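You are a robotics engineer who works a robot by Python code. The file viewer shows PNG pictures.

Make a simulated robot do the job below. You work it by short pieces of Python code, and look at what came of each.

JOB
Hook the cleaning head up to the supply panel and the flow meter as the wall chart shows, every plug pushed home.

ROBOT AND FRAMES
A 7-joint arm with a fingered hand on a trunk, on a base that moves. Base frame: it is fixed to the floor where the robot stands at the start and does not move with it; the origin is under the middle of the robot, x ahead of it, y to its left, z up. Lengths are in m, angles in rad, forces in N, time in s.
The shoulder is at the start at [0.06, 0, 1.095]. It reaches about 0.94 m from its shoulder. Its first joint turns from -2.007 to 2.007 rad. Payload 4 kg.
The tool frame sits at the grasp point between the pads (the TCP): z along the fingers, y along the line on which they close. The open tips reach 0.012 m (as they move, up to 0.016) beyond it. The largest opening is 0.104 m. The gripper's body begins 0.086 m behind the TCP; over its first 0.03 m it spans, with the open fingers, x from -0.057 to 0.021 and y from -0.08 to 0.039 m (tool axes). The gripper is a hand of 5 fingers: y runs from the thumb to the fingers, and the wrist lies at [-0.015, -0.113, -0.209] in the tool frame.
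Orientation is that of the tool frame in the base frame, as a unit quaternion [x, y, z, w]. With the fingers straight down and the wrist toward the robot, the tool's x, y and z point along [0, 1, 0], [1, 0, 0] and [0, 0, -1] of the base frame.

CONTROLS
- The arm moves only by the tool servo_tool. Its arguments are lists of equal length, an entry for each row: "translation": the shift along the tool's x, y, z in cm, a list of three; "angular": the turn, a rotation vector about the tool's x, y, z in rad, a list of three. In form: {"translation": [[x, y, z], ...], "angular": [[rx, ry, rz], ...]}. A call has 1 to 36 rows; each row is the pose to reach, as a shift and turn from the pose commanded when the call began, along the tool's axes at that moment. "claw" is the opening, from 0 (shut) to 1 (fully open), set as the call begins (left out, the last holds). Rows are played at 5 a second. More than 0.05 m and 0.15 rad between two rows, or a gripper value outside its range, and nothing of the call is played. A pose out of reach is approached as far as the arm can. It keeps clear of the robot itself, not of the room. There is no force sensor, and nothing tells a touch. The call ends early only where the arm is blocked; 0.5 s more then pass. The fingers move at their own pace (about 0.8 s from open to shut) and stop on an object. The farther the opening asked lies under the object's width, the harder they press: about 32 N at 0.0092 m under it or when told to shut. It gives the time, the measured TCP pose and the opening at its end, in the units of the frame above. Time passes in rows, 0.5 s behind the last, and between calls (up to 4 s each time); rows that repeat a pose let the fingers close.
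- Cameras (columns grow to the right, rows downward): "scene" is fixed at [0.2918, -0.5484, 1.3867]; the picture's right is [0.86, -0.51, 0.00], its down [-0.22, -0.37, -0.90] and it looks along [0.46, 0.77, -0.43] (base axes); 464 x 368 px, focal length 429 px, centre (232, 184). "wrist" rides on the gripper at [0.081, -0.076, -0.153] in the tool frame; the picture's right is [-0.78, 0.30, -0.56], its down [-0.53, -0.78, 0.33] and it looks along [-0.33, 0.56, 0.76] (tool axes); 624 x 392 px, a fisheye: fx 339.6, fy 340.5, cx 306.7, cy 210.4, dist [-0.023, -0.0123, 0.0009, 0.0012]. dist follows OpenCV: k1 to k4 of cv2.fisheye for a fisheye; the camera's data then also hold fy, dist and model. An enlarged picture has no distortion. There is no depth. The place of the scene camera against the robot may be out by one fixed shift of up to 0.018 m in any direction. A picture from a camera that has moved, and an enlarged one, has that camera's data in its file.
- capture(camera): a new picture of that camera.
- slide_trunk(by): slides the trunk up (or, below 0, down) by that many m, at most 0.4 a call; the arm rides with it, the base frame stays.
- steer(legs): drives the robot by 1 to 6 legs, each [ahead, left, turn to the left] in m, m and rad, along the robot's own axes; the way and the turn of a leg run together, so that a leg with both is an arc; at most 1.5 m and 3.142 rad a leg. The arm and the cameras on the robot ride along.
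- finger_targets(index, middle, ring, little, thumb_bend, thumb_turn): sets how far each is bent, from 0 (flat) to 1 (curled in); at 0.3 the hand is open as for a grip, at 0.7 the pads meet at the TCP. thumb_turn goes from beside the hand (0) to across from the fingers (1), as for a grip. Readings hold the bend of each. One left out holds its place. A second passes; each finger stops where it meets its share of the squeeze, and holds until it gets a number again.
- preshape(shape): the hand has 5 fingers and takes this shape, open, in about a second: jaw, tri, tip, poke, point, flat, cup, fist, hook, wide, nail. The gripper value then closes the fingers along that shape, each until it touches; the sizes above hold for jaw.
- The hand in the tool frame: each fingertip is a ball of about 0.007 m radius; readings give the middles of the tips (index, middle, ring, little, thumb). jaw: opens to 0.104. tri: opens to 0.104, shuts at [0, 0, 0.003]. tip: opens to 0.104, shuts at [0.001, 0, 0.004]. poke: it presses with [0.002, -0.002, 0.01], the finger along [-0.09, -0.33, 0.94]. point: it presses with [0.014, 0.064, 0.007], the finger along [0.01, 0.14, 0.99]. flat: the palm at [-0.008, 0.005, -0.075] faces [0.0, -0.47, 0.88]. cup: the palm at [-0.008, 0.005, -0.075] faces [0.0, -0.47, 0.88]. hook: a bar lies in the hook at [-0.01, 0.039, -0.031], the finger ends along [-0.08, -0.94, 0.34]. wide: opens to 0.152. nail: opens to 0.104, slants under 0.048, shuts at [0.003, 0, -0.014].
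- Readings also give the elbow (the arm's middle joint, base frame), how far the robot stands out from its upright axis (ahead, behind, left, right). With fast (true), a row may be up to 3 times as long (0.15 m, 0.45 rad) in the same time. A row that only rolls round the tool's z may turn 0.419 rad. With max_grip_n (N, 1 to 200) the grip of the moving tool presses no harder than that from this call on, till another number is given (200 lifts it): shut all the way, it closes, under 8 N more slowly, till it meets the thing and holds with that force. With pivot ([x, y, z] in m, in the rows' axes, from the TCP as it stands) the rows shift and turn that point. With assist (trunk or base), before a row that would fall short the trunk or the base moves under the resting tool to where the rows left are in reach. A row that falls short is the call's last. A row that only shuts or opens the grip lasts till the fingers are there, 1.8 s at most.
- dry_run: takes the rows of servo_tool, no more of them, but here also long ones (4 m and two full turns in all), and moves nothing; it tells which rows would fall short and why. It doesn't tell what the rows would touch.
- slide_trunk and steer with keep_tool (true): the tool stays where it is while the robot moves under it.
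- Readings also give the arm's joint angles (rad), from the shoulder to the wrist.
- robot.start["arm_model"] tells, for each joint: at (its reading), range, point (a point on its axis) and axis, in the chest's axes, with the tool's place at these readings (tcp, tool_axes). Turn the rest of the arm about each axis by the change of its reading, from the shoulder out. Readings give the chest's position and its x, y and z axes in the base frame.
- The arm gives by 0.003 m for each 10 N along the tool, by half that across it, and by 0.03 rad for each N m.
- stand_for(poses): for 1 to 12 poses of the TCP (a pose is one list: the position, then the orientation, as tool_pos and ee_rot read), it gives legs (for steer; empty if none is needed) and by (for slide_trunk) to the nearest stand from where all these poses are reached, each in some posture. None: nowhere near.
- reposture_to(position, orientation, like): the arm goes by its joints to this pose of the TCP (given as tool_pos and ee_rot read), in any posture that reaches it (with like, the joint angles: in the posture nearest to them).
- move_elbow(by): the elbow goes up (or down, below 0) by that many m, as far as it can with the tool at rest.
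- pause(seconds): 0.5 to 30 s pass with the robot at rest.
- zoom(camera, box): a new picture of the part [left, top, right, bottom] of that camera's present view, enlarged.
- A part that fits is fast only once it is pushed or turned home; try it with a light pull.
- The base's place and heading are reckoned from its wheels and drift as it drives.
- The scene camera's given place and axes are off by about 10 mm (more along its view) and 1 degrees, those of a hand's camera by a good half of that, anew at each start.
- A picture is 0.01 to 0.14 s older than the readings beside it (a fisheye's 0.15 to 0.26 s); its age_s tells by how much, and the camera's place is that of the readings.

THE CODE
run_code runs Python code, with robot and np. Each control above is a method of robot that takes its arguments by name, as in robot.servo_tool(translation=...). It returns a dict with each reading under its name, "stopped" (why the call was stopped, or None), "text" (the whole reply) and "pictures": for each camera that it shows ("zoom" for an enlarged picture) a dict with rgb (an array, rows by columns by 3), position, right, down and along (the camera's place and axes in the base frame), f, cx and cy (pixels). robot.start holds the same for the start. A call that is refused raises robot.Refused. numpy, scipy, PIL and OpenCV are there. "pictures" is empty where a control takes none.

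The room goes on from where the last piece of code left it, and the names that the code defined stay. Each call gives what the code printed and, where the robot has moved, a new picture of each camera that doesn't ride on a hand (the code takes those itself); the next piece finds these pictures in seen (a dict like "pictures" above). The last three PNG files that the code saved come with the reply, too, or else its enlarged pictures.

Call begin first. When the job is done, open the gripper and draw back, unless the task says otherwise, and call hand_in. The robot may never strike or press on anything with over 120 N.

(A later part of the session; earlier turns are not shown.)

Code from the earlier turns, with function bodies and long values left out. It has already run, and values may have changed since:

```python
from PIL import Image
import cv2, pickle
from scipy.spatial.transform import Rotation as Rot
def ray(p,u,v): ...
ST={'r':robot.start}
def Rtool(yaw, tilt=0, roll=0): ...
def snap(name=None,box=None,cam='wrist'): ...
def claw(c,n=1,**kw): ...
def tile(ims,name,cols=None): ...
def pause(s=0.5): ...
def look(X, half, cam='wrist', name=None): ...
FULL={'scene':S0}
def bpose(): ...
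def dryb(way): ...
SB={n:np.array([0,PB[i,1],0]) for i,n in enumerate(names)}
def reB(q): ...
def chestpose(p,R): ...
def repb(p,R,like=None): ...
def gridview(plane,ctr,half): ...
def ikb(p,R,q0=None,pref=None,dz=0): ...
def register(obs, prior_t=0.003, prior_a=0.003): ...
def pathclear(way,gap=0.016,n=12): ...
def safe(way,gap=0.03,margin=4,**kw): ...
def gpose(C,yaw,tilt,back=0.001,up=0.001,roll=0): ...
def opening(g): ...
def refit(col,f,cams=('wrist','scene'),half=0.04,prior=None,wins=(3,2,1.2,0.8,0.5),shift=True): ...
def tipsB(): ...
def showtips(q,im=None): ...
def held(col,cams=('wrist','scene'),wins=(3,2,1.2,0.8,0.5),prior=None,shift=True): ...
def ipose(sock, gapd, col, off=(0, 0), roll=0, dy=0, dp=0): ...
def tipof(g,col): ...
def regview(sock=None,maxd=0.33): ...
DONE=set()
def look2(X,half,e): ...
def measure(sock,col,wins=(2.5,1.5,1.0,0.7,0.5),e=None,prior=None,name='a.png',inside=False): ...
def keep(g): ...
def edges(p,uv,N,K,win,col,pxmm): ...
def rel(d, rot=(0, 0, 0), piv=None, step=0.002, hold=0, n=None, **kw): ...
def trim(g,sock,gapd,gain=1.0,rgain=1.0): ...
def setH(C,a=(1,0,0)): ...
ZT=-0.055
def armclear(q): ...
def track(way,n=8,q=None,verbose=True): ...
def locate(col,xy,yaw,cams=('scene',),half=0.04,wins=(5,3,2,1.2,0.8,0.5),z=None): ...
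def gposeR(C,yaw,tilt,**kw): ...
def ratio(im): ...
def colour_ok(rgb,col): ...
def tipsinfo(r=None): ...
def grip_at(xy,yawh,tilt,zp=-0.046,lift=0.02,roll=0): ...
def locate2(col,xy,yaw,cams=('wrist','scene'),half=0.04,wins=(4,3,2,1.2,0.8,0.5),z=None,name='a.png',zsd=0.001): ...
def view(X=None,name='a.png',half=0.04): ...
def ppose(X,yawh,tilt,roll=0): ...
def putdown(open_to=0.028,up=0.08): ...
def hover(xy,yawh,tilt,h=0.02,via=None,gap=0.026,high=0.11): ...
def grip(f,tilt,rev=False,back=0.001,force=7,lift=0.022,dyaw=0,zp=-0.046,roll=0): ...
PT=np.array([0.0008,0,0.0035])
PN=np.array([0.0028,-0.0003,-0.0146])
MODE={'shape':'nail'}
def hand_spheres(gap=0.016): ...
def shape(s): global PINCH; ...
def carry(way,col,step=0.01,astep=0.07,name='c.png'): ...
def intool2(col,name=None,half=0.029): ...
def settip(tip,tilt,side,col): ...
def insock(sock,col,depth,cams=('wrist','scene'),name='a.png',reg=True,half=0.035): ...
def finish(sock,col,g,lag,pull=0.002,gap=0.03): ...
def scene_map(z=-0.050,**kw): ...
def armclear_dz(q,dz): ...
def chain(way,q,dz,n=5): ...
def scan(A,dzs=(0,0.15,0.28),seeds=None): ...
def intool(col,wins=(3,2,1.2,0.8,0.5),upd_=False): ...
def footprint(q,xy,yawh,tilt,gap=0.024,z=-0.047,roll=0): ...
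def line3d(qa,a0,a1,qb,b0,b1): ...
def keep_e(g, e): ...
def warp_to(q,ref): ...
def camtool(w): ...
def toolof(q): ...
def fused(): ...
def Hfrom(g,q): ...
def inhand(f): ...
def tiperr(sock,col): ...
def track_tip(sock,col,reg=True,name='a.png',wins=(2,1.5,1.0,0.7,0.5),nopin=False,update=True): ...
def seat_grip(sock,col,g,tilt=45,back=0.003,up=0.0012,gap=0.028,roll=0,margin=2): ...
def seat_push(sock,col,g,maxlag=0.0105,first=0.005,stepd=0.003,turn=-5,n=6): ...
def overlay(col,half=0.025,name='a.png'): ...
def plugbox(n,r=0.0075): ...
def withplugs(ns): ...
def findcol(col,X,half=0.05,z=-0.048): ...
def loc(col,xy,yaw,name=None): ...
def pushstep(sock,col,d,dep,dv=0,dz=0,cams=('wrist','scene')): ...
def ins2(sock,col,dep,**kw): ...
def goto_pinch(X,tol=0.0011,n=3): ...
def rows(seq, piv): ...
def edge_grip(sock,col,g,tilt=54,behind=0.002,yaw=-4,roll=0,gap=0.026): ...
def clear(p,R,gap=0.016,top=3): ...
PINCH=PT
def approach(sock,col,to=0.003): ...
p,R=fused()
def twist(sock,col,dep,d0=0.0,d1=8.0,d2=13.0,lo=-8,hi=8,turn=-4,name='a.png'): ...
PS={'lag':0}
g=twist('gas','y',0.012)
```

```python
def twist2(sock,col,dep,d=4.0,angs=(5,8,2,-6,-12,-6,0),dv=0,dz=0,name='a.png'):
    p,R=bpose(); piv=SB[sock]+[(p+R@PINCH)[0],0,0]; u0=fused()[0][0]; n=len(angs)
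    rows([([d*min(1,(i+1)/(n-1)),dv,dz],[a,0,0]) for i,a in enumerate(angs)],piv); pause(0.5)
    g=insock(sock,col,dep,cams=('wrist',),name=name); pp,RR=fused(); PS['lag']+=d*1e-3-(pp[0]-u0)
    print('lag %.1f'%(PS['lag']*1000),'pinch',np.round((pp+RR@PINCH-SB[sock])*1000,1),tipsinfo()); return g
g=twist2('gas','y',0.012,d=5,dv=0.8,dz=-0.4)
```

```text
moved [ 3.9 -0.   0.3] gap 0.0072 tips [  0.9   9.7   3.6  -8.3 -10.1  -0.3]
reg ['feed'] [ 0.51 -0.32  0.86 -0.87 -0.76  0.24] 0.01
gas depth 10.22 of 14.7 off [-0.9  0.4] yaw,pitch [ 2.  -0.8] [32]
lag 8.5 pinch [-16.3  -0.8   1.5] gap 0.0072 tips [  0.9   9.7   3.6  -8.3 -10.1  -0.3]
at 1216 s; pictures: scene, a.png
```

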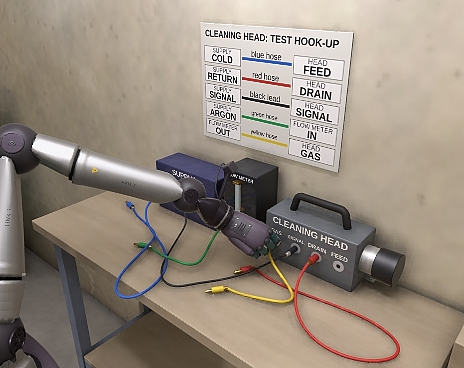

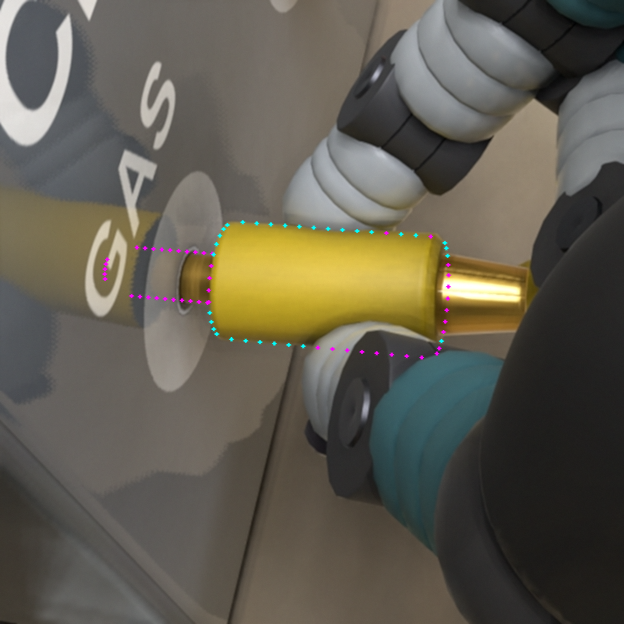

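```python
def regrip(sock,col,g,back=0.007,tilt=48,yaw=0,roll=0,gap=0.022):
    rel([-PS['lag']+0.0005,0,0],step=0.003); claw(opening(gap),4)
    p,R=bpose(); X=g['C']+[-back,0,0.0008]; X[1:]=SB[sock][1:]+[0,0.0008]+(g['C']-SB[sock])[1:]*0.3
    R1=Rot.from_rotvec([np.radians(roll),0,0]).as_matrix()@Rtool(yaw,tilt)
    rel(X-(p+R@PINCH),Rot.from_matrix(R1@R.T).as_rotvec(),p+R@PINCH,step=0.003); pause(0.5)
    Y=goto_pinch(X,n=2); print('pinch err',np.round((Y-X)*1000,1),ST['r']['joint angles'])
    claw(0,5,max_grip_n=200); print('closed',tipsinfo()); PS['lag']=0
regrip('gas','y',g,tilt=50)
g=twist('gas','y',0.012,lo=-13,hi=11,d1=8,d2=13,turn=-3)
```

```text
moved [-1.4 -0.1 -1.5] asked [-8.  0.  0.] rot [-0.1 -0.1  0.4] gap 0.0072 [  0.9   9.7   3.6  -7.2 -10.8   0.6]
moved [-8.9 -4.6  0.2] asked [-8.8 -2.1  0.5] rot [-2.4 -4.7  3.9] gap 0.0224 [ -0.2  18.2   3.9  -0.4 -18.6   2.2]
moved [0.6 3.4 1. ] asked [0.3 2.  0.4] rot [0. 0. 0.] gap 0.0224 [ -0.2  18.2   3.9  -0.4 -18.6   2.2]
pinch err [-0.2  0.7  0.2] [-0.642, 0.562, -1.162, 1.861, 0.201, 0.091, 1.496]
closed gap 0.0078 tips [  0.8  11.1   4.6  -0.3 -10.6   1.3]
Traceback (most recent call last):
  File "code203", line 10, in <module>
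    g=twist('gas','y',0.012,lo=-13,hi=11,d1=8,d2=13,turn=-3)
  File "code201", line 7, in twist
    rows(seq,piv); pause(0.5)
    ~~~~^^^^^^^^^
  File "code180", line 13, in rows
    r=upd(robot.servo_tool(translation=T,angular=A))
          ~~~~~~~~~~~~~~~~^^^^^^^^^^^^^^^^^^^^^^^^^
Refused: row 4 steps farther than a row can; nothing moved
at 1224 s; pictures: scene
```

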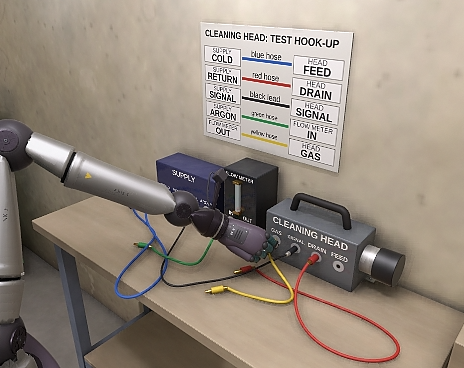

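```python
def twist(sock,col,dep,d1=8.0,d2=13.0,lo=-8,hi=8,turn=-3,name='a.png',dv=0,end=0):
    p,R=bpose(); piv=SB[sock]+[(p+R@PINCH)[0],0,0]; u0=fused()[0][0]
    seq=[([d1*0.5,0,0],[0,0,turn*0.5]),([d1*0.9,dv,0],[hi*0.45,0,turn])]
    an=[hi]+list(np.linspace(hi,lo,int(np.ceil(abs(hi-lo)/7))+1)[1:])+list(np.linspace(lo,end,int(np.ceil(abs(end-lo)/7))+1)[1:])
    for i,a in enumerate(an): seq.append(([d1+(d2-d1)*i/(len(an)-1),dv,0],[a,0,turn]))
    rows(seq,piv); pause(0.5)
    g=insock(sock,col,dep,cams=('wrist',),name=name); pp,RR=fused(); PS['lag']=PS.get('lag',0)+d2*1e-3-(pp[0]-u0)
    print('lag %.1f'%(PS['lag']*1000),'pinch',np.round((pp+RR@PINCH-SB[sock])*1000,1),tipsinfo(),ST['r']['joint angles']); return g
g=twist('gas','y',0.012,lo=-13,hi=11,d1=8,d2=13,turn=-3,dv=0.5)
```

```text
moved [ 7.3 -0.6  2.2] gap 0.0082 tips [  0.8  10.4   3.2  -6.8 -10.8   1.7]
reg ['feed'] [-0.4   0.09 -0.49  0.45  0.55 -0.27] 0.01
gas depth 10.41 of 14.7 off [-1.   0.5] yaw,pitch [ 1.  -0.2] [25]
lag 6.0 pinch [-17.4  -1.5   4.4] gap 0.0082 tips [  0.8   8.7   2.6  -6.8 -10.8   1.7] [-0.677, 0.644, -1.222, 1.815, 0.237, 0.155, 1.555]
at 1227 s; pictures: scene, a.png
```

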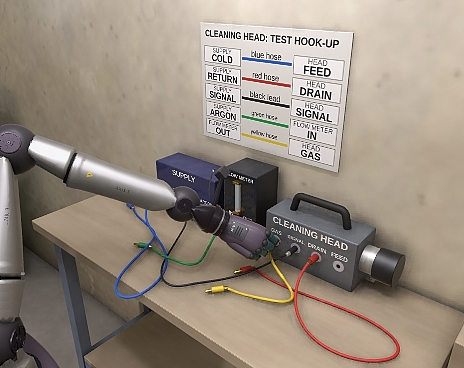

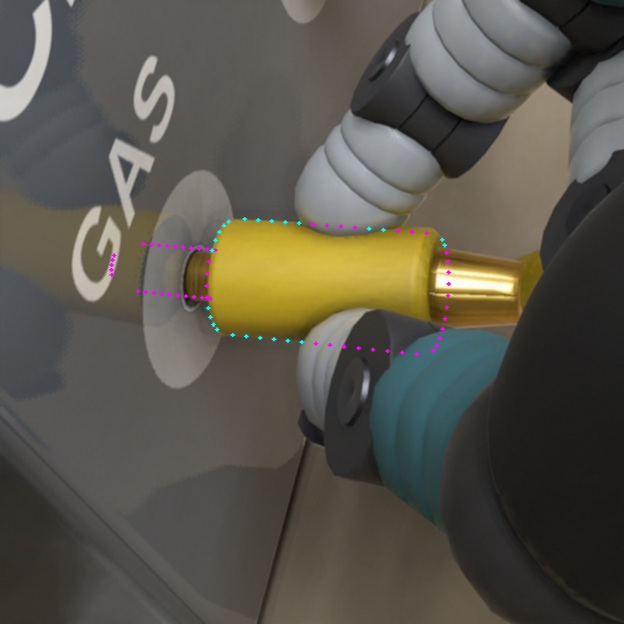

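```python
def regrip(sock,col,g,back=0.007,tilt=48,yaw=0,roll=0,gap=0.022,up=0.0008):
    rel([-PS['lag']+0.0005,0,0],step=0.003); claw(opening(gap),4)
    p,R=bpose(); X=g['C']+[-back,0,0]; X[1:]=SB[sock][1:]+[0,up]+(g['C']-SB[sock])[1:]*0.3
    R1=Rot.from_rotvec([np.radians(roll),0,0]).as_matrix()@Rtool(yaw,tilt)
    rel(X-(p+R@PINCH),Rot.from_matrix(R1@R.T).as_rotvec(),p+R@PINCH,step=0.003); pause(0.5)
    Y=goto_pinch(X,n=3); print('pinch err',np.round((Y-X)*1000,1),ST['r']['joint angles'])
    claw(opening(0.004),4,max_grip_n=200); print('4mm',tipsinfo()); claw(0,6,max_grip_n=200); print('closed',tipsinfo(),ST['r']['bend']); PS['lag']=0
regrip('gas','y',g,tilt=54,yaw=-5,up=-0.0015,back=0.006)
pp,RR=fused(); print((pp+RR@PINCH-SB['gas'])*1000)
g=twist('gas','y',0.012,lo=-13,hi=4,d1=8,d2=13,turn=-3,dv=0.5)
```

```text
moved [-1.  0.  0.] asked [-5.5  0.   0. ] rot [-0.1 -0.2  0.2] gap 0.0082 [ 2.1  9.1  3.  -6.2 -9.9  1.5]
moved [-5.3  1.7 -4.2] asked [-6.3  0.1 -4.2] rot [ 0.2 -4.1 -2. ] gap 0.0213 [ -0.2  18.7   3.7  -1.6 -19.9   2.3]
moved [-1.3 -1.9 -0.1] asked [-0.3 -1.4  0.7] rot [ 0.   0.2 -0. ] gap 0.0213 [ -0.2  18.7   3.7  -1.6 -19.9   2.3]
moved [-0.1 -0.1  0.1] asked [0.3 0.8 0.2] rot [0. 0. 0.] gap 0.0213 [ -0.2  18.7   3.7  -1.6 -19.9   2.3]
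moved [1.4 1.3 0.6] asked [ 0.8  0.3 -0.1] rot [ 0.1 -0.  -0.1] gap 0.0213 [ -0.2  18.7   3.7  -1.6 -19.9   2.3]
pinch err [ 0.2 -0.9  0.8] [-0.719, 0.675, -1.255, 1.878, 0.284, 0.059, 1.606]
4mm gap 0.0099 tips [  0.4  10.1   3.4   0.1 -13.7   2.1]
closed gap 0.0065 tips [  2.1   9.    4.5  -2.7 -11.7   2.4] [0.68, 1.0, 1.0, 1.0, 0.65, 1.0]
[-20.7421   0.2485  -1.4485]
moved [  6.7  -3.2 -10.8] gap 0.0039 tips [ 3.1 -0.2  0.7 -5.8  2.6 -3.8]
reg ['feed'] [-0.36 -0.46  0.28 -0.49  0.03 -0.57] 0.01
gas depth 11.47 of 14.7 off [-0.9  0.7] yaw,pitch [ 2.  -1.7] [38]
lag 5.7 pinch [-13.4  -1.9 -12.2] gap 0.0039 tips [ 3.1 -0.2  0.7 -5.8  2.6 -3.8] [-0.731, 0.782, -1.288, 1.831, 0.342, 0.136, 1.665]
at 1241 s; pictures: scene, a.png
```

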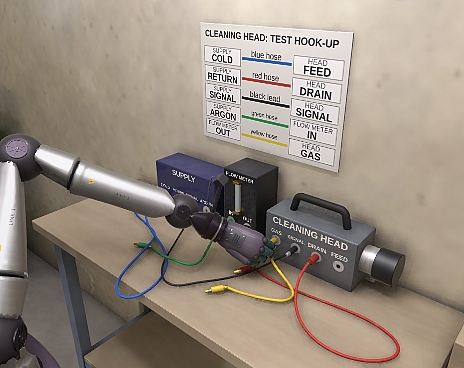

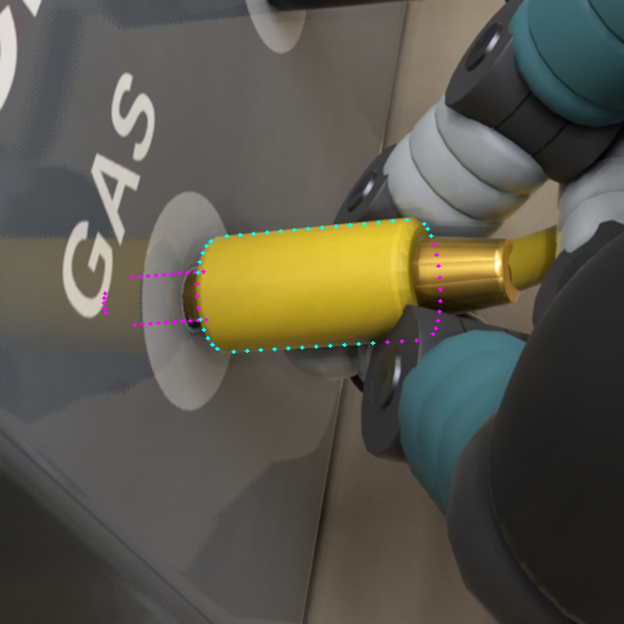

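```python
rel([-0.009,0,-0.002],n=2,hold=3,claw=opening(0.024)); pause(0.5)
pp,RR=fused(); print((pp+RR@PINCH-SB['gas'])*1000)
g=insock('gas','y',0.0115,cams=('wrist',)); PS['lag']=0
```

```text
moved [-3.2  3.2  6.6] asked [-9.  0. -2.] rot [-0.3 -0.7  0.6] gap 0.0258 [  0.   20.    3.7  -0.1 -20.    3.3]
[-18.5529   0.3613  -4.663 ]
reg ['feed'] [ 0.73  0.46  0.09  0.19 -0.46  0.87] 0.01
gas depth 10.75 of 14.7 off [0.1 0.2] yaw,pitch [ 0.5 -0.6] [44]
at 1243 s; pictures: scene, a.png
```

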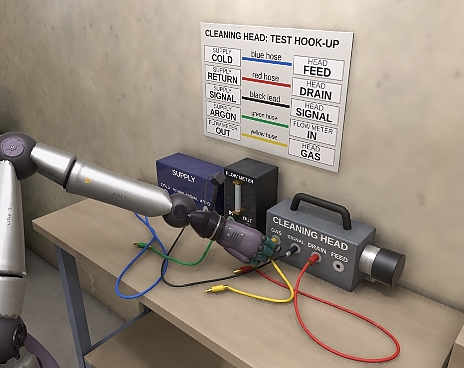

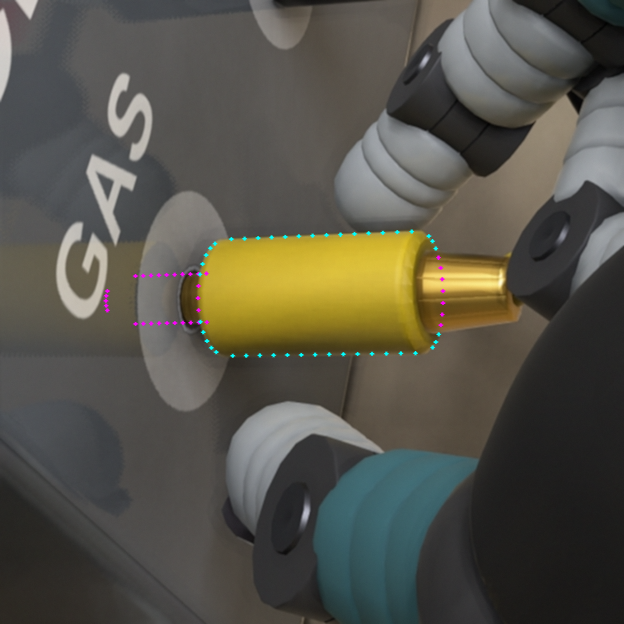

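```python
regrip('gas','y',g,tilt=50,yaw=-5,up=0.0002,back=0.007)
pp,RR=fused(); print((pp+RR@PINCH-SB['gas'])*1000)
g=twist('gas','y',0.012,lo=-12,hi=3,d1=8,d2=12,turn=-3,dv=0.5)
```

```text
moved [0. 0. 0.] asked [0.5 0.  0. ] rot [0. 0. 0.] gap 0.025 [  0.1  19.2   3.3  -0.1 -20.    3.3]
moved [-8.2 -2.7  7.4] asked [-6.9 -1.   5.6] rot [0.1 4.  3.1] gap 0.023 [  0.1  17.1   3.4  -0.2 -19.2   2.8]
moved [ 1.9  1.7 -1. ] asked [ 0.6  1.4 -2. ] rot [0. 0. 0.] gap 0.023 [  0.1  17.1   3.4  -0.2 -19.2   2.8]
pinch err [0.2 0.6 0.3] [-0.726, 0.675, -1.272, 1.843, 0.276, 0.152, 1.567]
4mm gap 0.0094 tips [  1.   11.6   4.1   0.5 -10.7   2.4]
closed gap 0.0072 tips [  1.   11.6   4.1  -0.3 -10.1   1.9] [0.67, 1.0, 1.0, 1.0, 0.67, 1.0]
[-23.5109   1.6861  -0.0442]
moved [ 5.5 -0.9 -0.8] gap 0.0077 tips [  1.5  11.1   2.9  -2.6 -10.4   2.3]
reg ['feed'] [-0.67 -0.71  0.33 -0.7   0.21 -0.96] 0.01
gas depth 14.87 of 14.7 off [-0.8  0.5] yaw,pitch [ 1.4 -1.1] [38]
lag 4.9 pinch [-16.5   0.6  -1. ] gap 0.0077 tips [  1.5  11.1   2.9  -2.6 -10.4   2.3] [-0.73, 0.74, -1.292, 1.794, 0.241, 0.223, 1.677]
at 1253 s; pictures: scene, a.png
```

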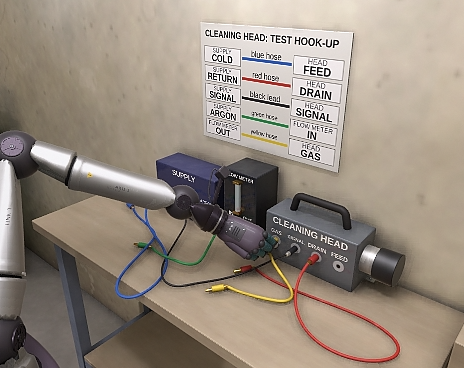

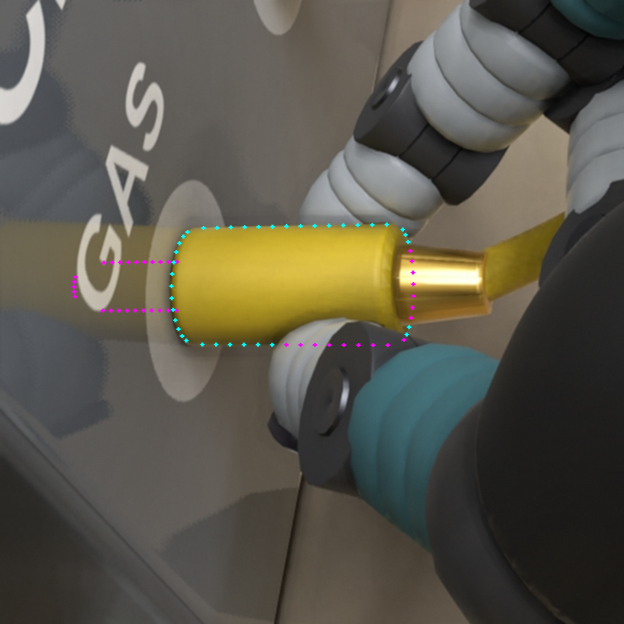

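```python
g=twist2('gas','y',0.015,d=2.5,angs=(4,0,-5,0),dv=0.4)
g=finish('gas','y',g,PS['lag'],gap=0.024)
safe([(np.array([-0.13,-0.08,0.10]),Rtool(0,35))],step=0.02,gap=0.026); pause(0.5)
g=insock('gas','y',0.015,name='b.png'); withplugs(DONE)
safe([ppose([-0.17,0.12,0.2],20,25)],step=0.025,gap=0.026); pause(0.5)
Image.fromarray(scene_map(v0=-0.5,v1=0.3,res=0.0006)).save('m.png')
```

```text
moved [2.  0.4 2.2] gap 0.0078 tips [ 1.5 10.1  4.  -3.7 -9.2  0.7]
reg ['feed'] [ 0.24 -0.33  0.72 -0.8  -0.54  0.01] 0.01
gas depth 15.06 of 14.7 off [-0.3  0.3] yaw,pitch [ 1.3 -0.7] [38]
lag 6.5 pinch [-15.5   1.4  -0.3] gap 0.0078 tips [ 0.7 11.7  4.  -3.7 -9.2  0.7]
moved [-2.2  1.  -2. ] asked [-8.5  0.   0. ] rot [-0.1 -0.3  0.4] gap 0.0078 [ 1.4 10.8  3.4 -1.6 -8.9  2.1]
reg ['feed'] [-0.15  0.15 -0.36  0.4   0.3  -0.04] 0.0
gas depth 15.32 of 14.7 off [0.  0.2] yaw,pitch [ 0.3 -0.3] [37]
moved [-12.9  -0.4  41.3] asked [-12.   0.  40.] rot [0. 0. 0.] gap 0.0246 [  0.2  18.9   3.9  -0.8 -19.7   3.2]
at [-0.1297 -0.0816  0.0988] err [ 0.3 -1.6 -1.2] [-0.01  0.11  0.08] gap 0.0246 q [-1.335, 0.394, -1.866, 1.834, -0.01, 0.644, 1.386]
reg ['out'] [-0.49  0.17 -0.25  0.15  0.67  0.15] 0.01
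gas depth 15.05 of 14.7 off [ 0.2 -0. ] yaw,pitch [-0.5  0.3] [47, 47]
at [-0.1749  0.1199  0.2048] err [-2.8  0.7  2. ] [-0.28 -0.16 -0.06] gap 0.0246 q [-1.744, 0.661, -2.211, 1.585, 0.304, 1.21, 1.002]
at 1265 s; pictures: scene, a.png, b.png, m.png
```

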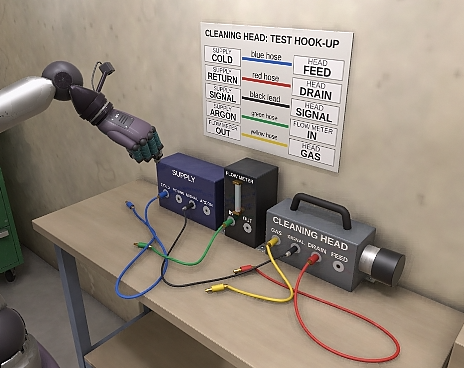

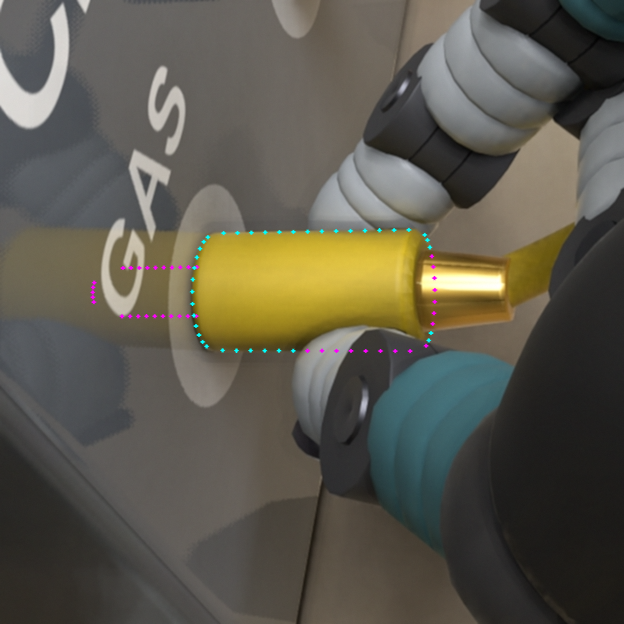

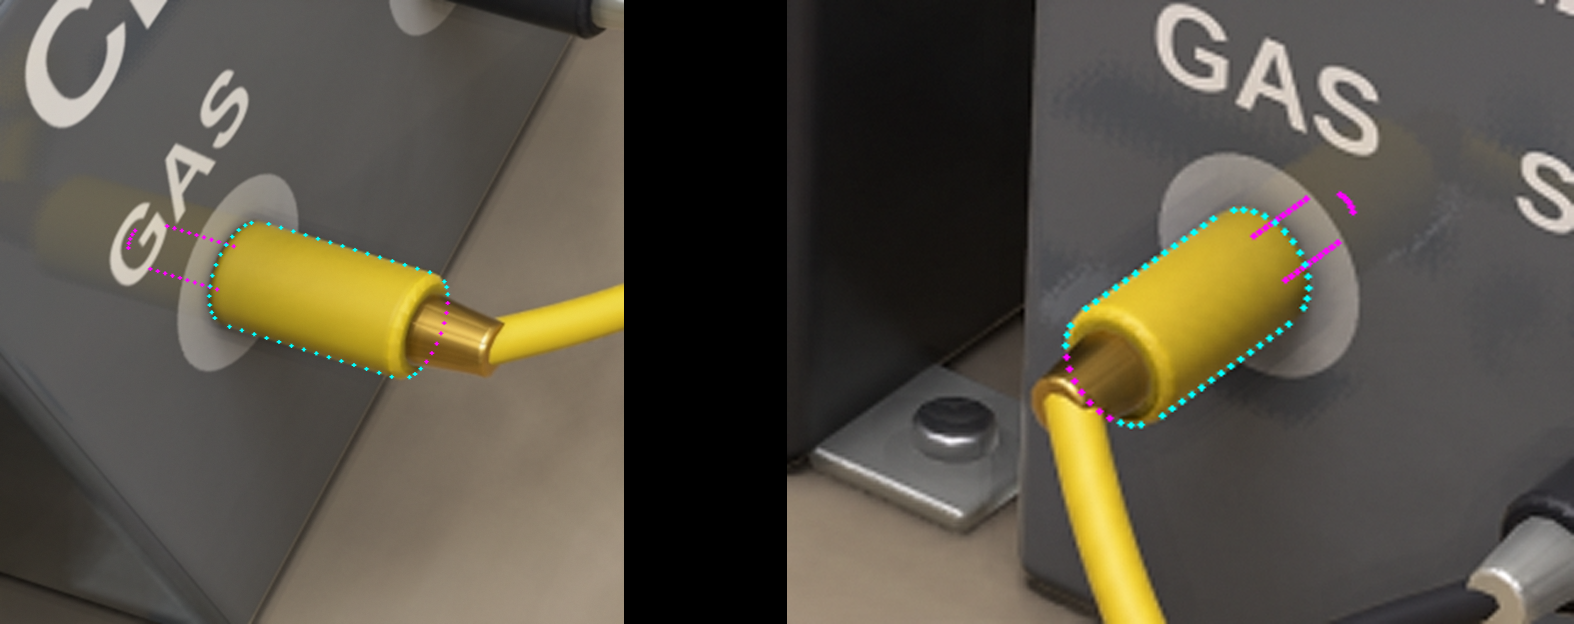

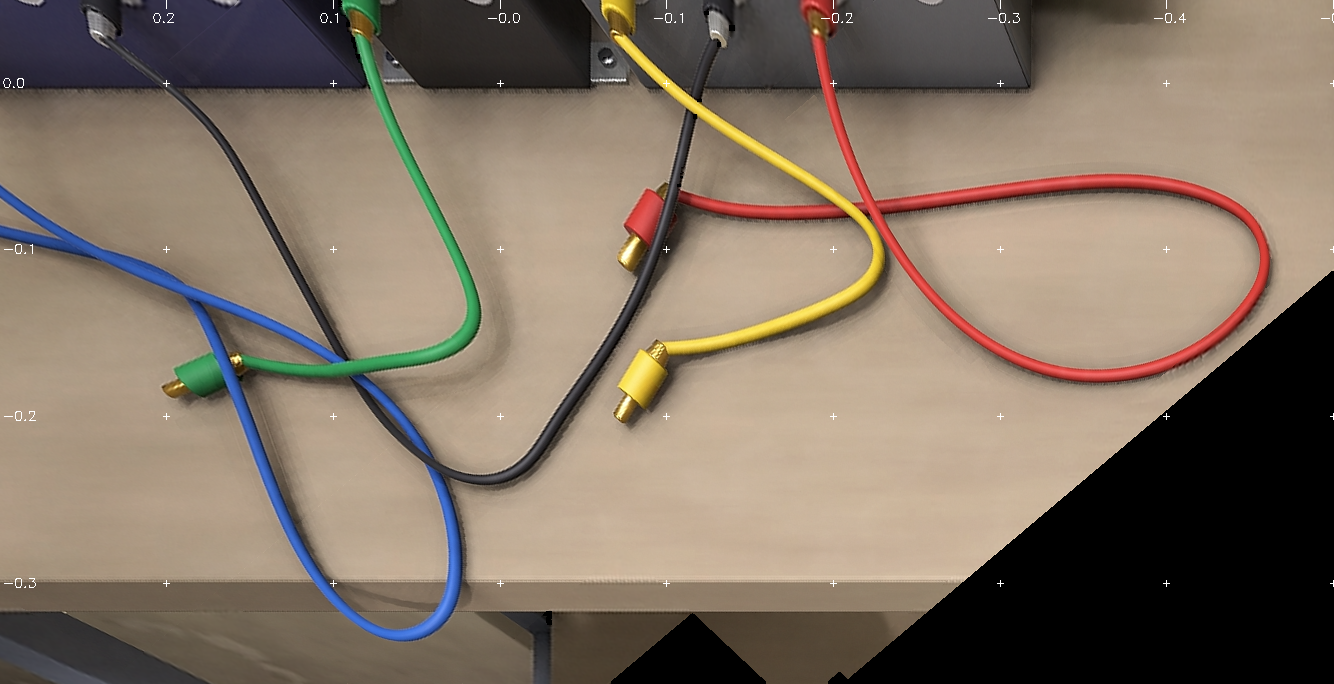

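```python
for yw,tl in ((155,0),(155,-10),(145,-10),(140,-5)):
    print(yw,tl,[c for c in clear(*ppose([-0.087,-0.088,-0.046],yw,tl),0.024,9) if c[1]!='table'][:4])
QK=np.array([.28,.25,-.27,1.7,.81,.82,-1.8])
B=ppose([-0.22,-0.05,0.22],120,0); ql=ikb(*B,QK,QK); print(ql)
safe([ppose([-0.22,0.05,0.25],60,15)],step=0.03,gap=0.026)
repb(*B,like=ql[0])
way=[ppose([-0.12,-0.08,0.10],150,-8),ppose([-0.095,-0.085,0.03],150,-8)]
print(pathclear(way,0.026),dryb(way)); track(way+[ppose([-0.087,-0.088,-0.046],150,-8),ppose([-0.11,-0.035,-0.04],85,-8)])
```

```text
155 0 [(4.8, 'p_gas', 'little'), (19.3, 'p_gas', 'ring'), (24.0, 'head', 'little'), (37.0, 'head', 'ring')]
155 -10 [(15.1, 'p_gas', 'little'), (26.4, 'p_gas', 'ring'), (38.3, 'head', 'little'), (43.7, 'p_gas', 'mid')]
145 -10 [(11.8, 'p_gas', 'little'), (24.4, 'p_gas', 'ring'), (37.3, 'head', 'little'), (42.1, 'p_gas', 'mid')]
140 -5 [(4.5, 'p_gas', 'little'), (19.6, 'p_gas', 'ring'), (31.3, 'head', 'little'), (38.1, 'head', 'ring')]
(array([ 0.3471,  0.0294, -0.348 ,  1.2674,  0.6114,  1.589 , -1.1279]), np.float64(0.00012915353165061623), np.float64(0.34360271531486314))
at [-0.2181  0.0485  0.2528] err [ 2.7 -0.1 -0.4] [-0.02 -0.33 -0.  ] gap 0.0246 q [-1.613, 0.473, -2.443, 1.477, 0.677, 1.41, -0.08]
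repost None [0.6085, 0.135, 1.0569] [0.216, 0.031, -0.489, 1.264, 0.621, 1.597, -1.131]
(48.0, 'head', 'little') every row is in reach
[ 0.32  0.38 -0.41  1.22  0.81  1.57 -1.8 ] 0.0 (216, 'table', 'upper')
[ 0.31  0.47 -0.4   1.29  0.84  1.44 -1.9 ] 0.0 (172, 'fm', 'fore')
[ 0.32  0.55 -0.37  1.4   0.89  1.31 -2.02] 0.0 (128, 'head', 'fore')
[-0.39  0.23 -0.78  1.87  0.43  0.48 -0.6 ] 0.0001 (156, 'tube', 'fore')
at 1272 s; pictures: scene
```

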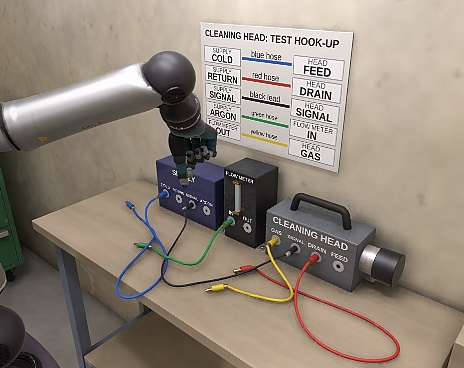

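```python
way=[ppose([-0.12,-0.08,0.10],152,-12),ppose([-0.095,-0.085,0.02],152,-12)]
safe(way,step=0.02,gap=0.026); pause(0.6)
f=loc('r',[-0.087,-0.088],155)
q=look(f['C'],0.07); qs=look(f['C'],0.08,'scene')
tile([footprint(q,f['C'][:2],np.degrees(f['yaw']),-12,0.024,-0.046),cv2.resize(qs['rgb'],(787,624),interpolation=cv2.INTER_CUBIC)],'a.png')
```

```text
at [-0.0952 -0.0885  0.0248] err [-0.3 -3.5  1.2] [-0.25  0.25 -0.08] gap 0.0246 q [0.326, 0.447, -0.38, 1.351, 0.845, 1.386, -1.993]
blob [-0.0841 -0.0936] 150.80480257037732
plug [-0.0873 -0.093  -0.0467] [148.6   0.3] [65] [ 0. -0.]
at 1276 s; pictures: scene, a.png
```

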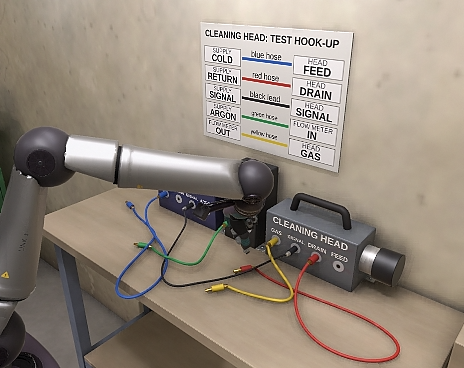

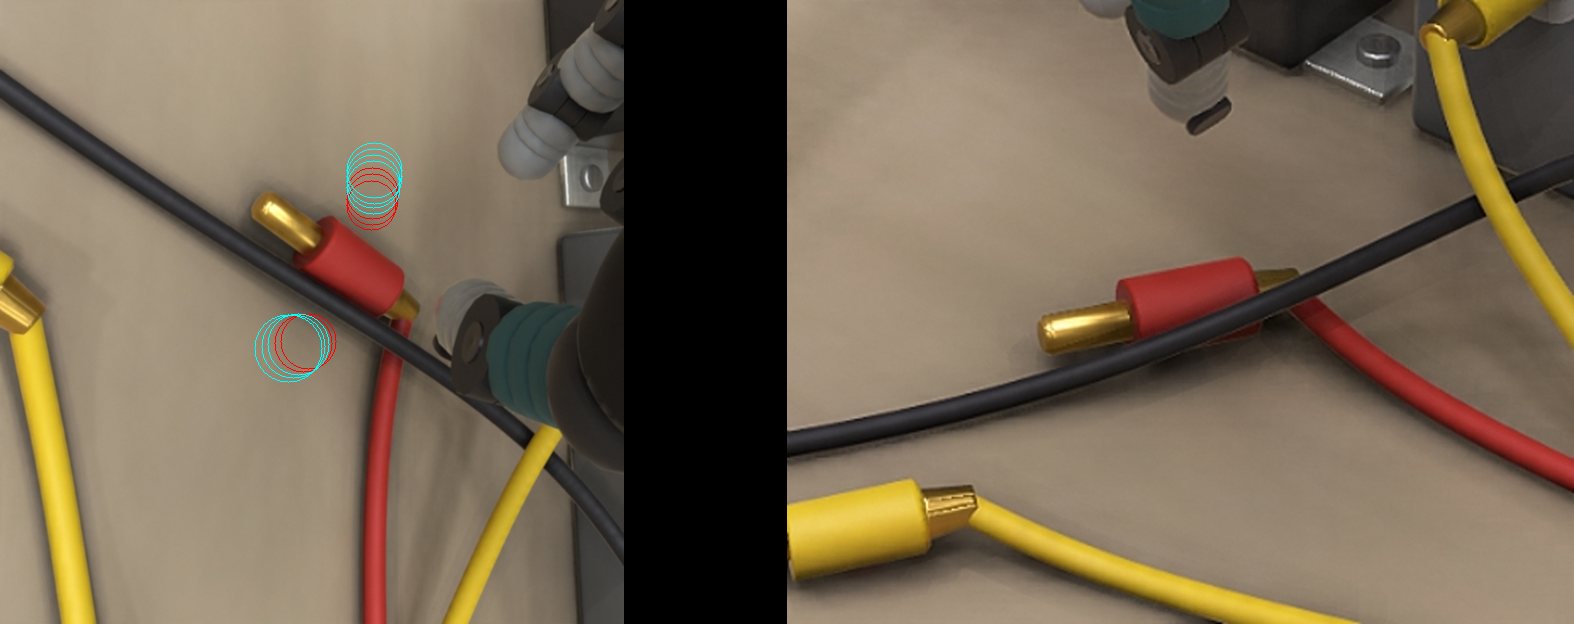

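```python
sx=464/787
def onplane(qa,pa,qb,b0,b1):
    O,d=ray(qa,*pa); Ob,d0=ray(qb,*b0); _,d1=ray(qb,*b1); n=np.cross(d0,d1); return O+d*((Ob-O)@n)/(d@n)
sc=lambda x,y:((x-787)*sx,y*sx)
ya=np.array([np.sin(f['yaw']),-np.cos(f['yaw']),0])
for pa,b0,b1 in (((250,252),sc(1050,385),sc(1130,358)),((330,305),sc(1160,347),sc(1260,305)),((400,350),sc(1260,305),sc(1360,260))):
    X=onplane(q,pa,qs,b0,b1); print(X,'along,side',(X-f['C'])@f['a']*1000,(X-f['C'])@ya*1000,'height',(X[2]-ZT)*1000)
```

```text
[-0.1143 -0.0887 -0.0491] along,side 25.244369867701934 -10.400109788424592 height 5.943162470009707
[-0.0953 -0.1019 -0.0435] along,side 2.1445865684926013 -11.790008504307822 height 11.509688671429103
[-0.0788 -0.1137 -0.037 ] along,side -18.020847367939375 -13.265275754352249 height 18.017585735403305
at 1276 s; pictures: none, as the robot has not moved
```

```python
claw(opening(0.006),4); print(tipsinfo())
X=np.r_[f['C'][:2]+0.002*f['a'][:2],-0.026]+0.001*ya
A=ppose(X,149,-15); print(clear(*ppose(X+[0,0,-0.012],149,-15),0.006,3),clear(*ppose(X+[0,0.025,-0.012],149,-15),0.006,3))
safe(A,step=0.008,gap=0.008); pause(0.5); Y=goto_pinch(X,n=2); print(Y)
rel([0,0,-0.0385-Y[2]],step=0.003); pause(0.5); print(bpose()[0]+bpose()[1]@PINCH,tipsinfo())
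FULL['wrist']=snap(); q0=look(f['C'],0.05)
rel([-0.003,0.026,0],step=0.003); pause(0.5); print(bpose()[0]+bpose()[1]@PINCH,tipsinfo())
FULL['wrist']=snap(); q1=look(f['C']+[0,0.02,0],0.05)
tile([q0['rgb'],q1['rgb']],'a.png')
```

```text
gap 0.0059 tips [  1.    9.6   2.9  -0.8 -11.    3.1]
[(8.1, 'table', 'index'), (9.5, 'table', 'thumb'), (21.7, 'p_gas', 'little')] [(8.1, 'table', 'index'), (9.5, 'table', 'thumb'), (37.8, 'p_gas', 'little')]
at [-0.0892 -0.0883 -0.0224] err [-0.6  2.7  0. ] [ 0.36 -0.2   0.19] gap 0.0065 q [0.305, 0.456, -0.387, 1.492, 0.923, 1.216, -2.107]
moved [ 2.5 -2.7 -1.6] asked [ 1.1 -3.8  0.6] rot [0. 0. 0.] gap 0.0065 [  1.    9.6   2.9  -0.8 -11.    3.1]
moved [-0.3  0.9  1.9] asked [-0.9  0.1  0.4] rot [0. 0. 0.] gap 0.0065 [  1.    9.6   2.9  -0.8 -11.    3.1]
[-0.0885 -0.0915 -0.0266]
moved [-0.4 -2.1 -9.5] asked [  0.    0.  -11.9] rot [0. 0. 0.] gap 0.0071 [  1.    9.6   2.9  -0.8 -11.    3.1]
[-0.0878 -0.0927 -0.0362] gap 0.0071 tips [  1.    9.6   2.9  -0.8 -11.    3.1]
moved [-3.1 27.1 -0.6] asked [-3. 26.  0.] rot [-0.2 -0.1 -0. ] gap 0.0049 [  0.7  11.1   3.4  -0.8 -11.    3.1]
[-0.0909 -0.0654 -0.0368] gap 0.0062 tips [  0.7  11.1   3.4  -0.8 -11.    3.1]
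at 1287 s; pictures: scene, a.png
```

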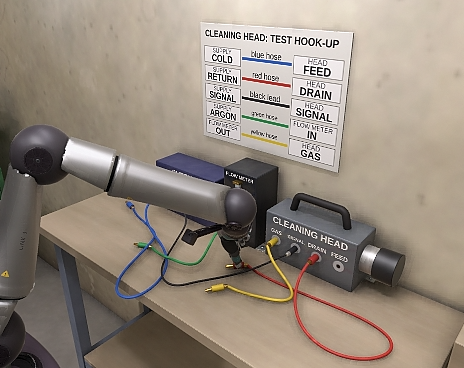

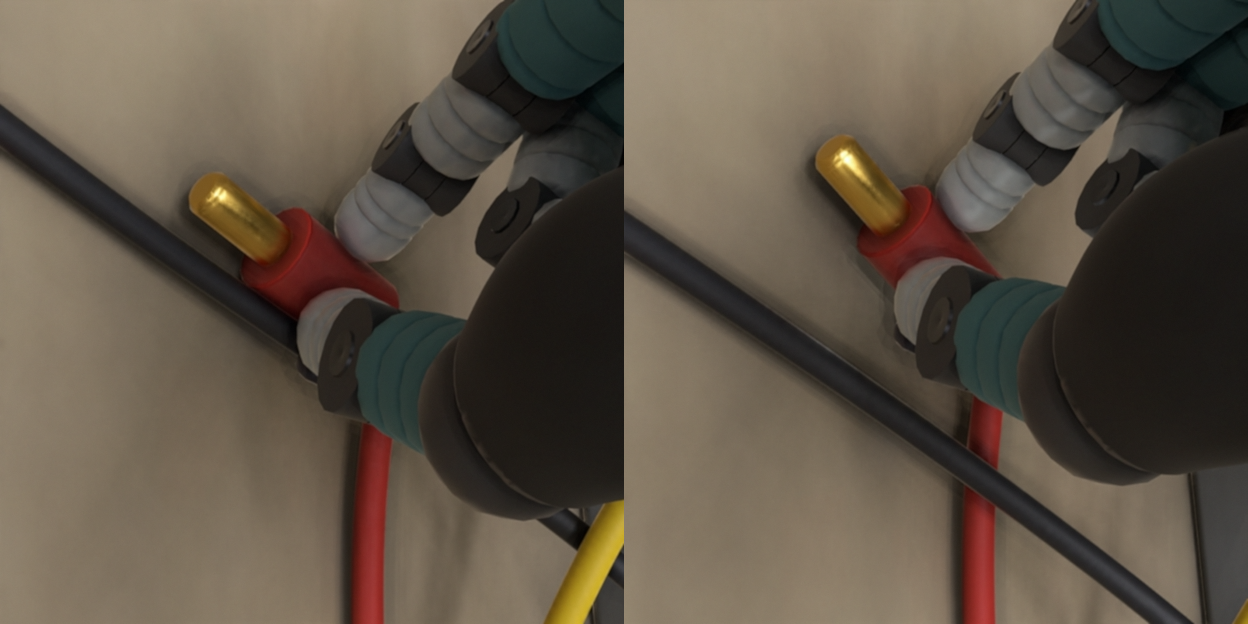

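```python
p,R=bpose(); rel([-0.004,0.008,0],[0,0,np.radians(-16)],p+R@PINCH,step=0.003)
p,R=bpose(); print(clear(*ppose([-0.108,-0.03,-0.037],105,-15),0.006,3))
rel([-0.014,0.028,0],[0,0,np.radians(-28)],p+R@PINCH,step=0.003); pause(0.5)
rel([0,0,0.05],step=0.01); pause(0.6)
f=loc('r',[-0.108,-0.03],105)
q=look(f['C'],0.09); Image.fromarray(q['rgb']).save('a.png'); print(ST['r']['joint angles'])
```

```text
moved [-3.8  7.2  1.2] asked [-4.  8.  0.] rot [ -0.2  -0.2 -16. ] gap 0.0076 [ 1.3  8.3  3.5  0.1 -9.5  2.1]
[(9.1, 'table', 'index'), (10.5, 'table', 'thumb'), (40.6, 'p_in', 'index')]
moved [-13.7  28.6  -0.4] asked [-13.9  28.    0. ] rot [ -0.    0.1 -27.7] gap 0.0065 [  1.4  10.2   3.5   0.  -10.8   2.4]
moved [-0.2  0.8 50.7] asked [ 0.  0. 50.] rot [0. 0. 0.] gap 0.0066 [  1.4  10.2   3.5   0.  -10.8   2.4]
blob [-0.0983 -0.0532] 114.74134376314889
plug [-0.1008 -0.0489 -0.0466] [112.1   0.2] [71] [ 0. -0.]
[-0.183, 0.119, -0.552, 1.794, 0.429, 0.611, -0.979]
at 1296 s; pictures: scene, a.png
```

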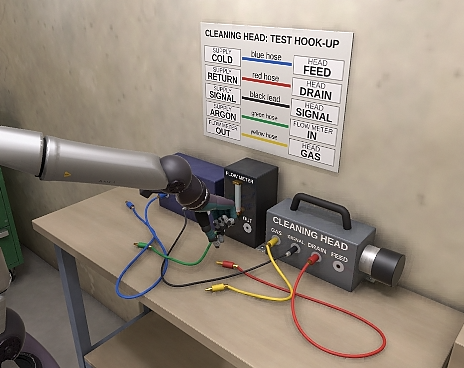

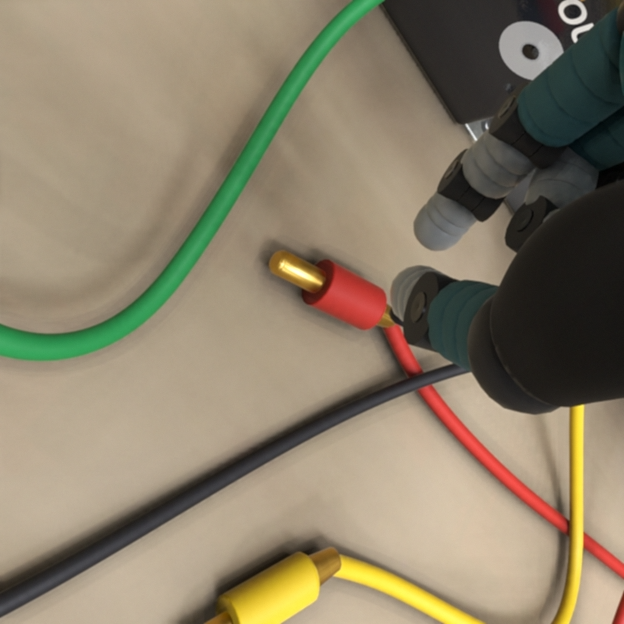

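```python
MODE['shape']='nail'; PINCH=PN
for dy in (0,-10):
  for tl in (12,16):
    print(dy,tl,[c for c in clear(*ppose(np.r_[f['C'][:2],-0.047],112+dy,tl),0.026,12) if c[1]!='table'][:4])
im=footprint(q,f['C'][:2],112,15,0.026)
for tl in (15,8):
  settip([4+30.7*np.cos(np.radians(tl)),-1.5,-11+30.7*np.sin(np.radians(tl))],tl,0,'r')
  for roll in (-4,0,4): print(tl,roll,clear(*ipose('ret',-0.010,'r',roll=roll),0.018,4),clear(*ipose('ret',-0.010,'r',roll=roll),0.024,2))
MODE['shape']='tip'; PINCH=PT
Image.fromarray(im).save('a.png')
```

```text
0 12 [(13.1, 'p_gas', 'little'), (26.7, 'p_gas', 'ring'), (42.6, 'head', 'ring'), (44.2, 'tube', 'index')]
0 16 [(9.1, 'p_gas', 'little'), (22.2, 'p_gas', 'ring'), (41.0, 'head', 'ring'), (42.3, 'p_gas', 'mid')]
-10 12 [(18.4, 'p_gas', 'little'), (23.2, 'p_gas', 'ring'), (41.6, 'p_gas', 'mid'), (43.0, 'fm', 'index')]
-10 16 [(16.4, 'p_gas', 'little'), (19.2, 'p_gas', 'ring'), (37.2, 'p_gas', 'mid'), (42.7, 'fm', 'index')]
15 -4 [(3.0, 'p_cold', 'thumb'), (7.1, 'p_ssig', 'index'), (9.6, 'p_ssig', 'mid'), (15.0, 'supply', 'index')] [(0.0, 'p_cold', 'thumb'), (4.6, 'p_ssig', 'index')]
15 0 [(4.3, 'p_cold', 'thumb'), (5.0, 'p_ssig', 'index'), (7.3, 'p_ssig', 'mid'), (15.0, 'supply', 'index')] [(1.5, 'p_cold', 'thumb'), (2.6, 'p_ssig', 'index')]
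15 4 [(2.6, 'p_ssig', 'index'), (5.3, 'p_ssig', 'mid'), (5.9, 'p_cold', 'thumb'), (15.0, 'supply', 'index')] [(0.4, 'p_ssig', 'index'), (3.4, 'p_cold', 'thumb')]
8 -4 [(3.1, 'p_cold', 'thumb'), (7.2, 'p_ssig', 'index'), (11.0, 'p_ssig', 'mid'), (12.2, 'supply', 'thumb')] [(0.2, 'p_cold', 'thumb'), (4.7, 'p_ssig', 'index')]
8 0 [(4.4, 'p_cold', 'thumb'), (5.1, 'p_ssig', 'index'), (8.5, 'p_ssig', 'mid'), (12.2, 'supply', 'thumb')] [(1.7, 'p_cold', 'thumb'), (2.7, 'p_ssig', 'index')]
8 4 [(2.7, 'p_ssig', 'index'), (6.1, 'p_cold', 'thumb'), (6.2, 'p_ssig', 'mid'), (12.2, 'supply', 'thumb')] [(0.5, 'p_ssig', 'index'), (3.7, 'p_cold', 'thumb')]
at 1296 s; pictures: a.png
```

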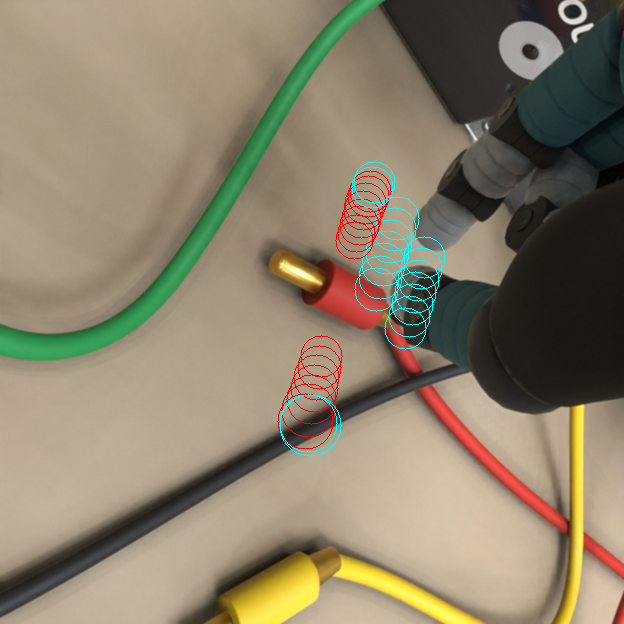

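```python
safe(ppose([-0.14,-0.04,0.10],108,12),step=0.02,gap=0.01)
shape('nail'); claw(opening(0.027),4,max_grip_n=200)
hover(f['C'][:2],108,15,h=0.022,high=0.08,gap=0.027)
f=locate2('r',f['C'][:2],112,cams=('wrist',),name=None)
q=look(f['C'],0.07)
tile([f['ov'][0],footprint(q,f['C'][:2],np.degrees(f['yaw'])-4,15,0.027,roll=2)],'a.png')
way=[ppose([-0.11,-0.01,0.025],85,15),ppose([-0.115,0.10,0.04],50,15),ppose([-0.11,0.2,0.025],10,15),ppose([-0.095,0.225,0.005],-20,15)]
print(pathclear(way,0.018),dryb(way)); track(way)
```

```text
at [-0.1393 -0.0426  0.1008] err [ 0.2 -1.2 -2.4] [ 0.11  0.03 -0.06] gap 0.0066 q [0.054, 0.239, -0.654, 1.447, 0.81, 1.344, -1.051]
at [-0.1021 -0.0491 -0.0377] err [-1.2 -1.3  1.1] [ 0.19 -0.07 -0.13] gap 0.0283 q [0.134, 0.476, -0.585, 1.581, 1.031, 1.175, -1.311]
plug [-0.1003 -0.0513 -0.0466] [112.1   0. ] [66] [ 0. -0.]
(26.5, 'p_gas', 'little') every row is in reach
[-0.16  0.21 -0.69  1.76  0.82  0.83 -0.76] 0.0 (181, 'tube', 'fore')
[-0.64  0.01 -0.57  1.89 -0.46  0.65  1.13] 0.0001 (211, 'fm', 'fore')
[-0.88  0.32 -0.48  1.61 -0.58  1.24  2.09] 0.0 (171, 'supply', 'fore')
[-0.83  0.61 -0.51  1.28 -0.35  1.59  2.41] 0.0 (101, 'supply', 'fore')
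at 1304 s; pictures: scene, a.png
```

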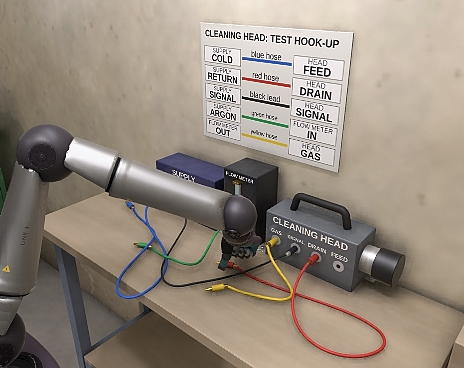

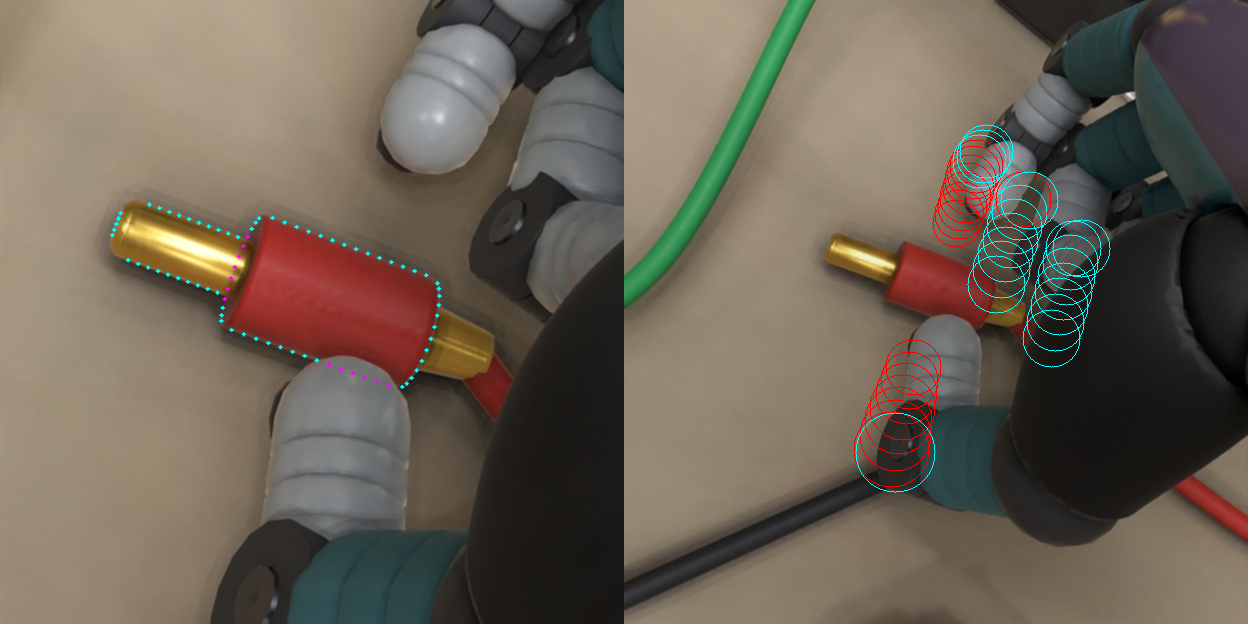

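```python
grip(f,15,force=9,zp=-0.047,lift=0.018,back=0.002,dyaw=-2,roll=2)
g=intool('r',upd_=True)
way=[ppose([-0.115,-0.04,0.02],95,15),ppose([-0.118,0.03,0.035],70,15),ppose([-0.115,0.11,0.035],45,15)]
print(pathclear(way,0.018),dryb(way))
ok=carry(way,'r',step=0.012,astep=0.08)
snap('s.png',[130,200,400,360],'scene');
```

```text
at [-0.0994 -0.0503 -0.0553] err [ 0.7  1.9 -1.4] [-0.37  0.04  0.03] gap 0.0283 q [0.14, 0.52, -0.572, 1.557, 1.012, 1.182, -1.33]
moved [ 0.7 -2.7 -5.4] asked [-0.4 -1.1 -8.2] rot [ 0.3 -0.2 -0.1] gap 0.0281 [  2.   21.4 -14.2   1.4 -22.6 -14.8]
closed gap 0.0090 tips [  3.4  10.1 -14.2   4.  -14.6 -15. ] [-0.0991 -0.0503 -0.0604]
moved [-1.1 -1.1 16.6] asked [ 0.  0. 18.] rot [-0.   0.2 -0.1] gap 0.0074 [  3.8  11.1 -11.8   3.  -15.5 -15.7]
lifted gap 0.0074 tips [  3.8  11.1 -11.8   3.  -15.5 -15.7]
  intool [  4.6   0.2 -11.4] tilt 13.5 side -0.7 [21] gap 0.0074 tips [  3.8  11.1 -11.8   3.  -15.5 -15.7]
(18.5, 'p_gas', 'little') every row is in reach
  intool [ 3.6  1.2 -9.9] tilt 10.0 side -1.0 [21] gap 0.0073 tips [  3.8  11.1 -11.8   3.  -15.5 -15.7]
  intool [ 2.1  2.  -7.1] tilt 3.2 side -3.4 [23] gap 0.0073 tips [  3.8  11.1 -11.8   3.  -15.5 -15.7]
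  intool [ 1.4  2.5 -6.3] tilt -1.0 side -4.7 [22] gap 0.0073 tips [  3.8  11.1 -11.8   2.9 -13.8 -14.8]
q [-0.621, 0.021, -0.503, 1.89, -0.539, 0.698, 1.312]
at 1319 s; pictures: scene, c.png, s.png
```

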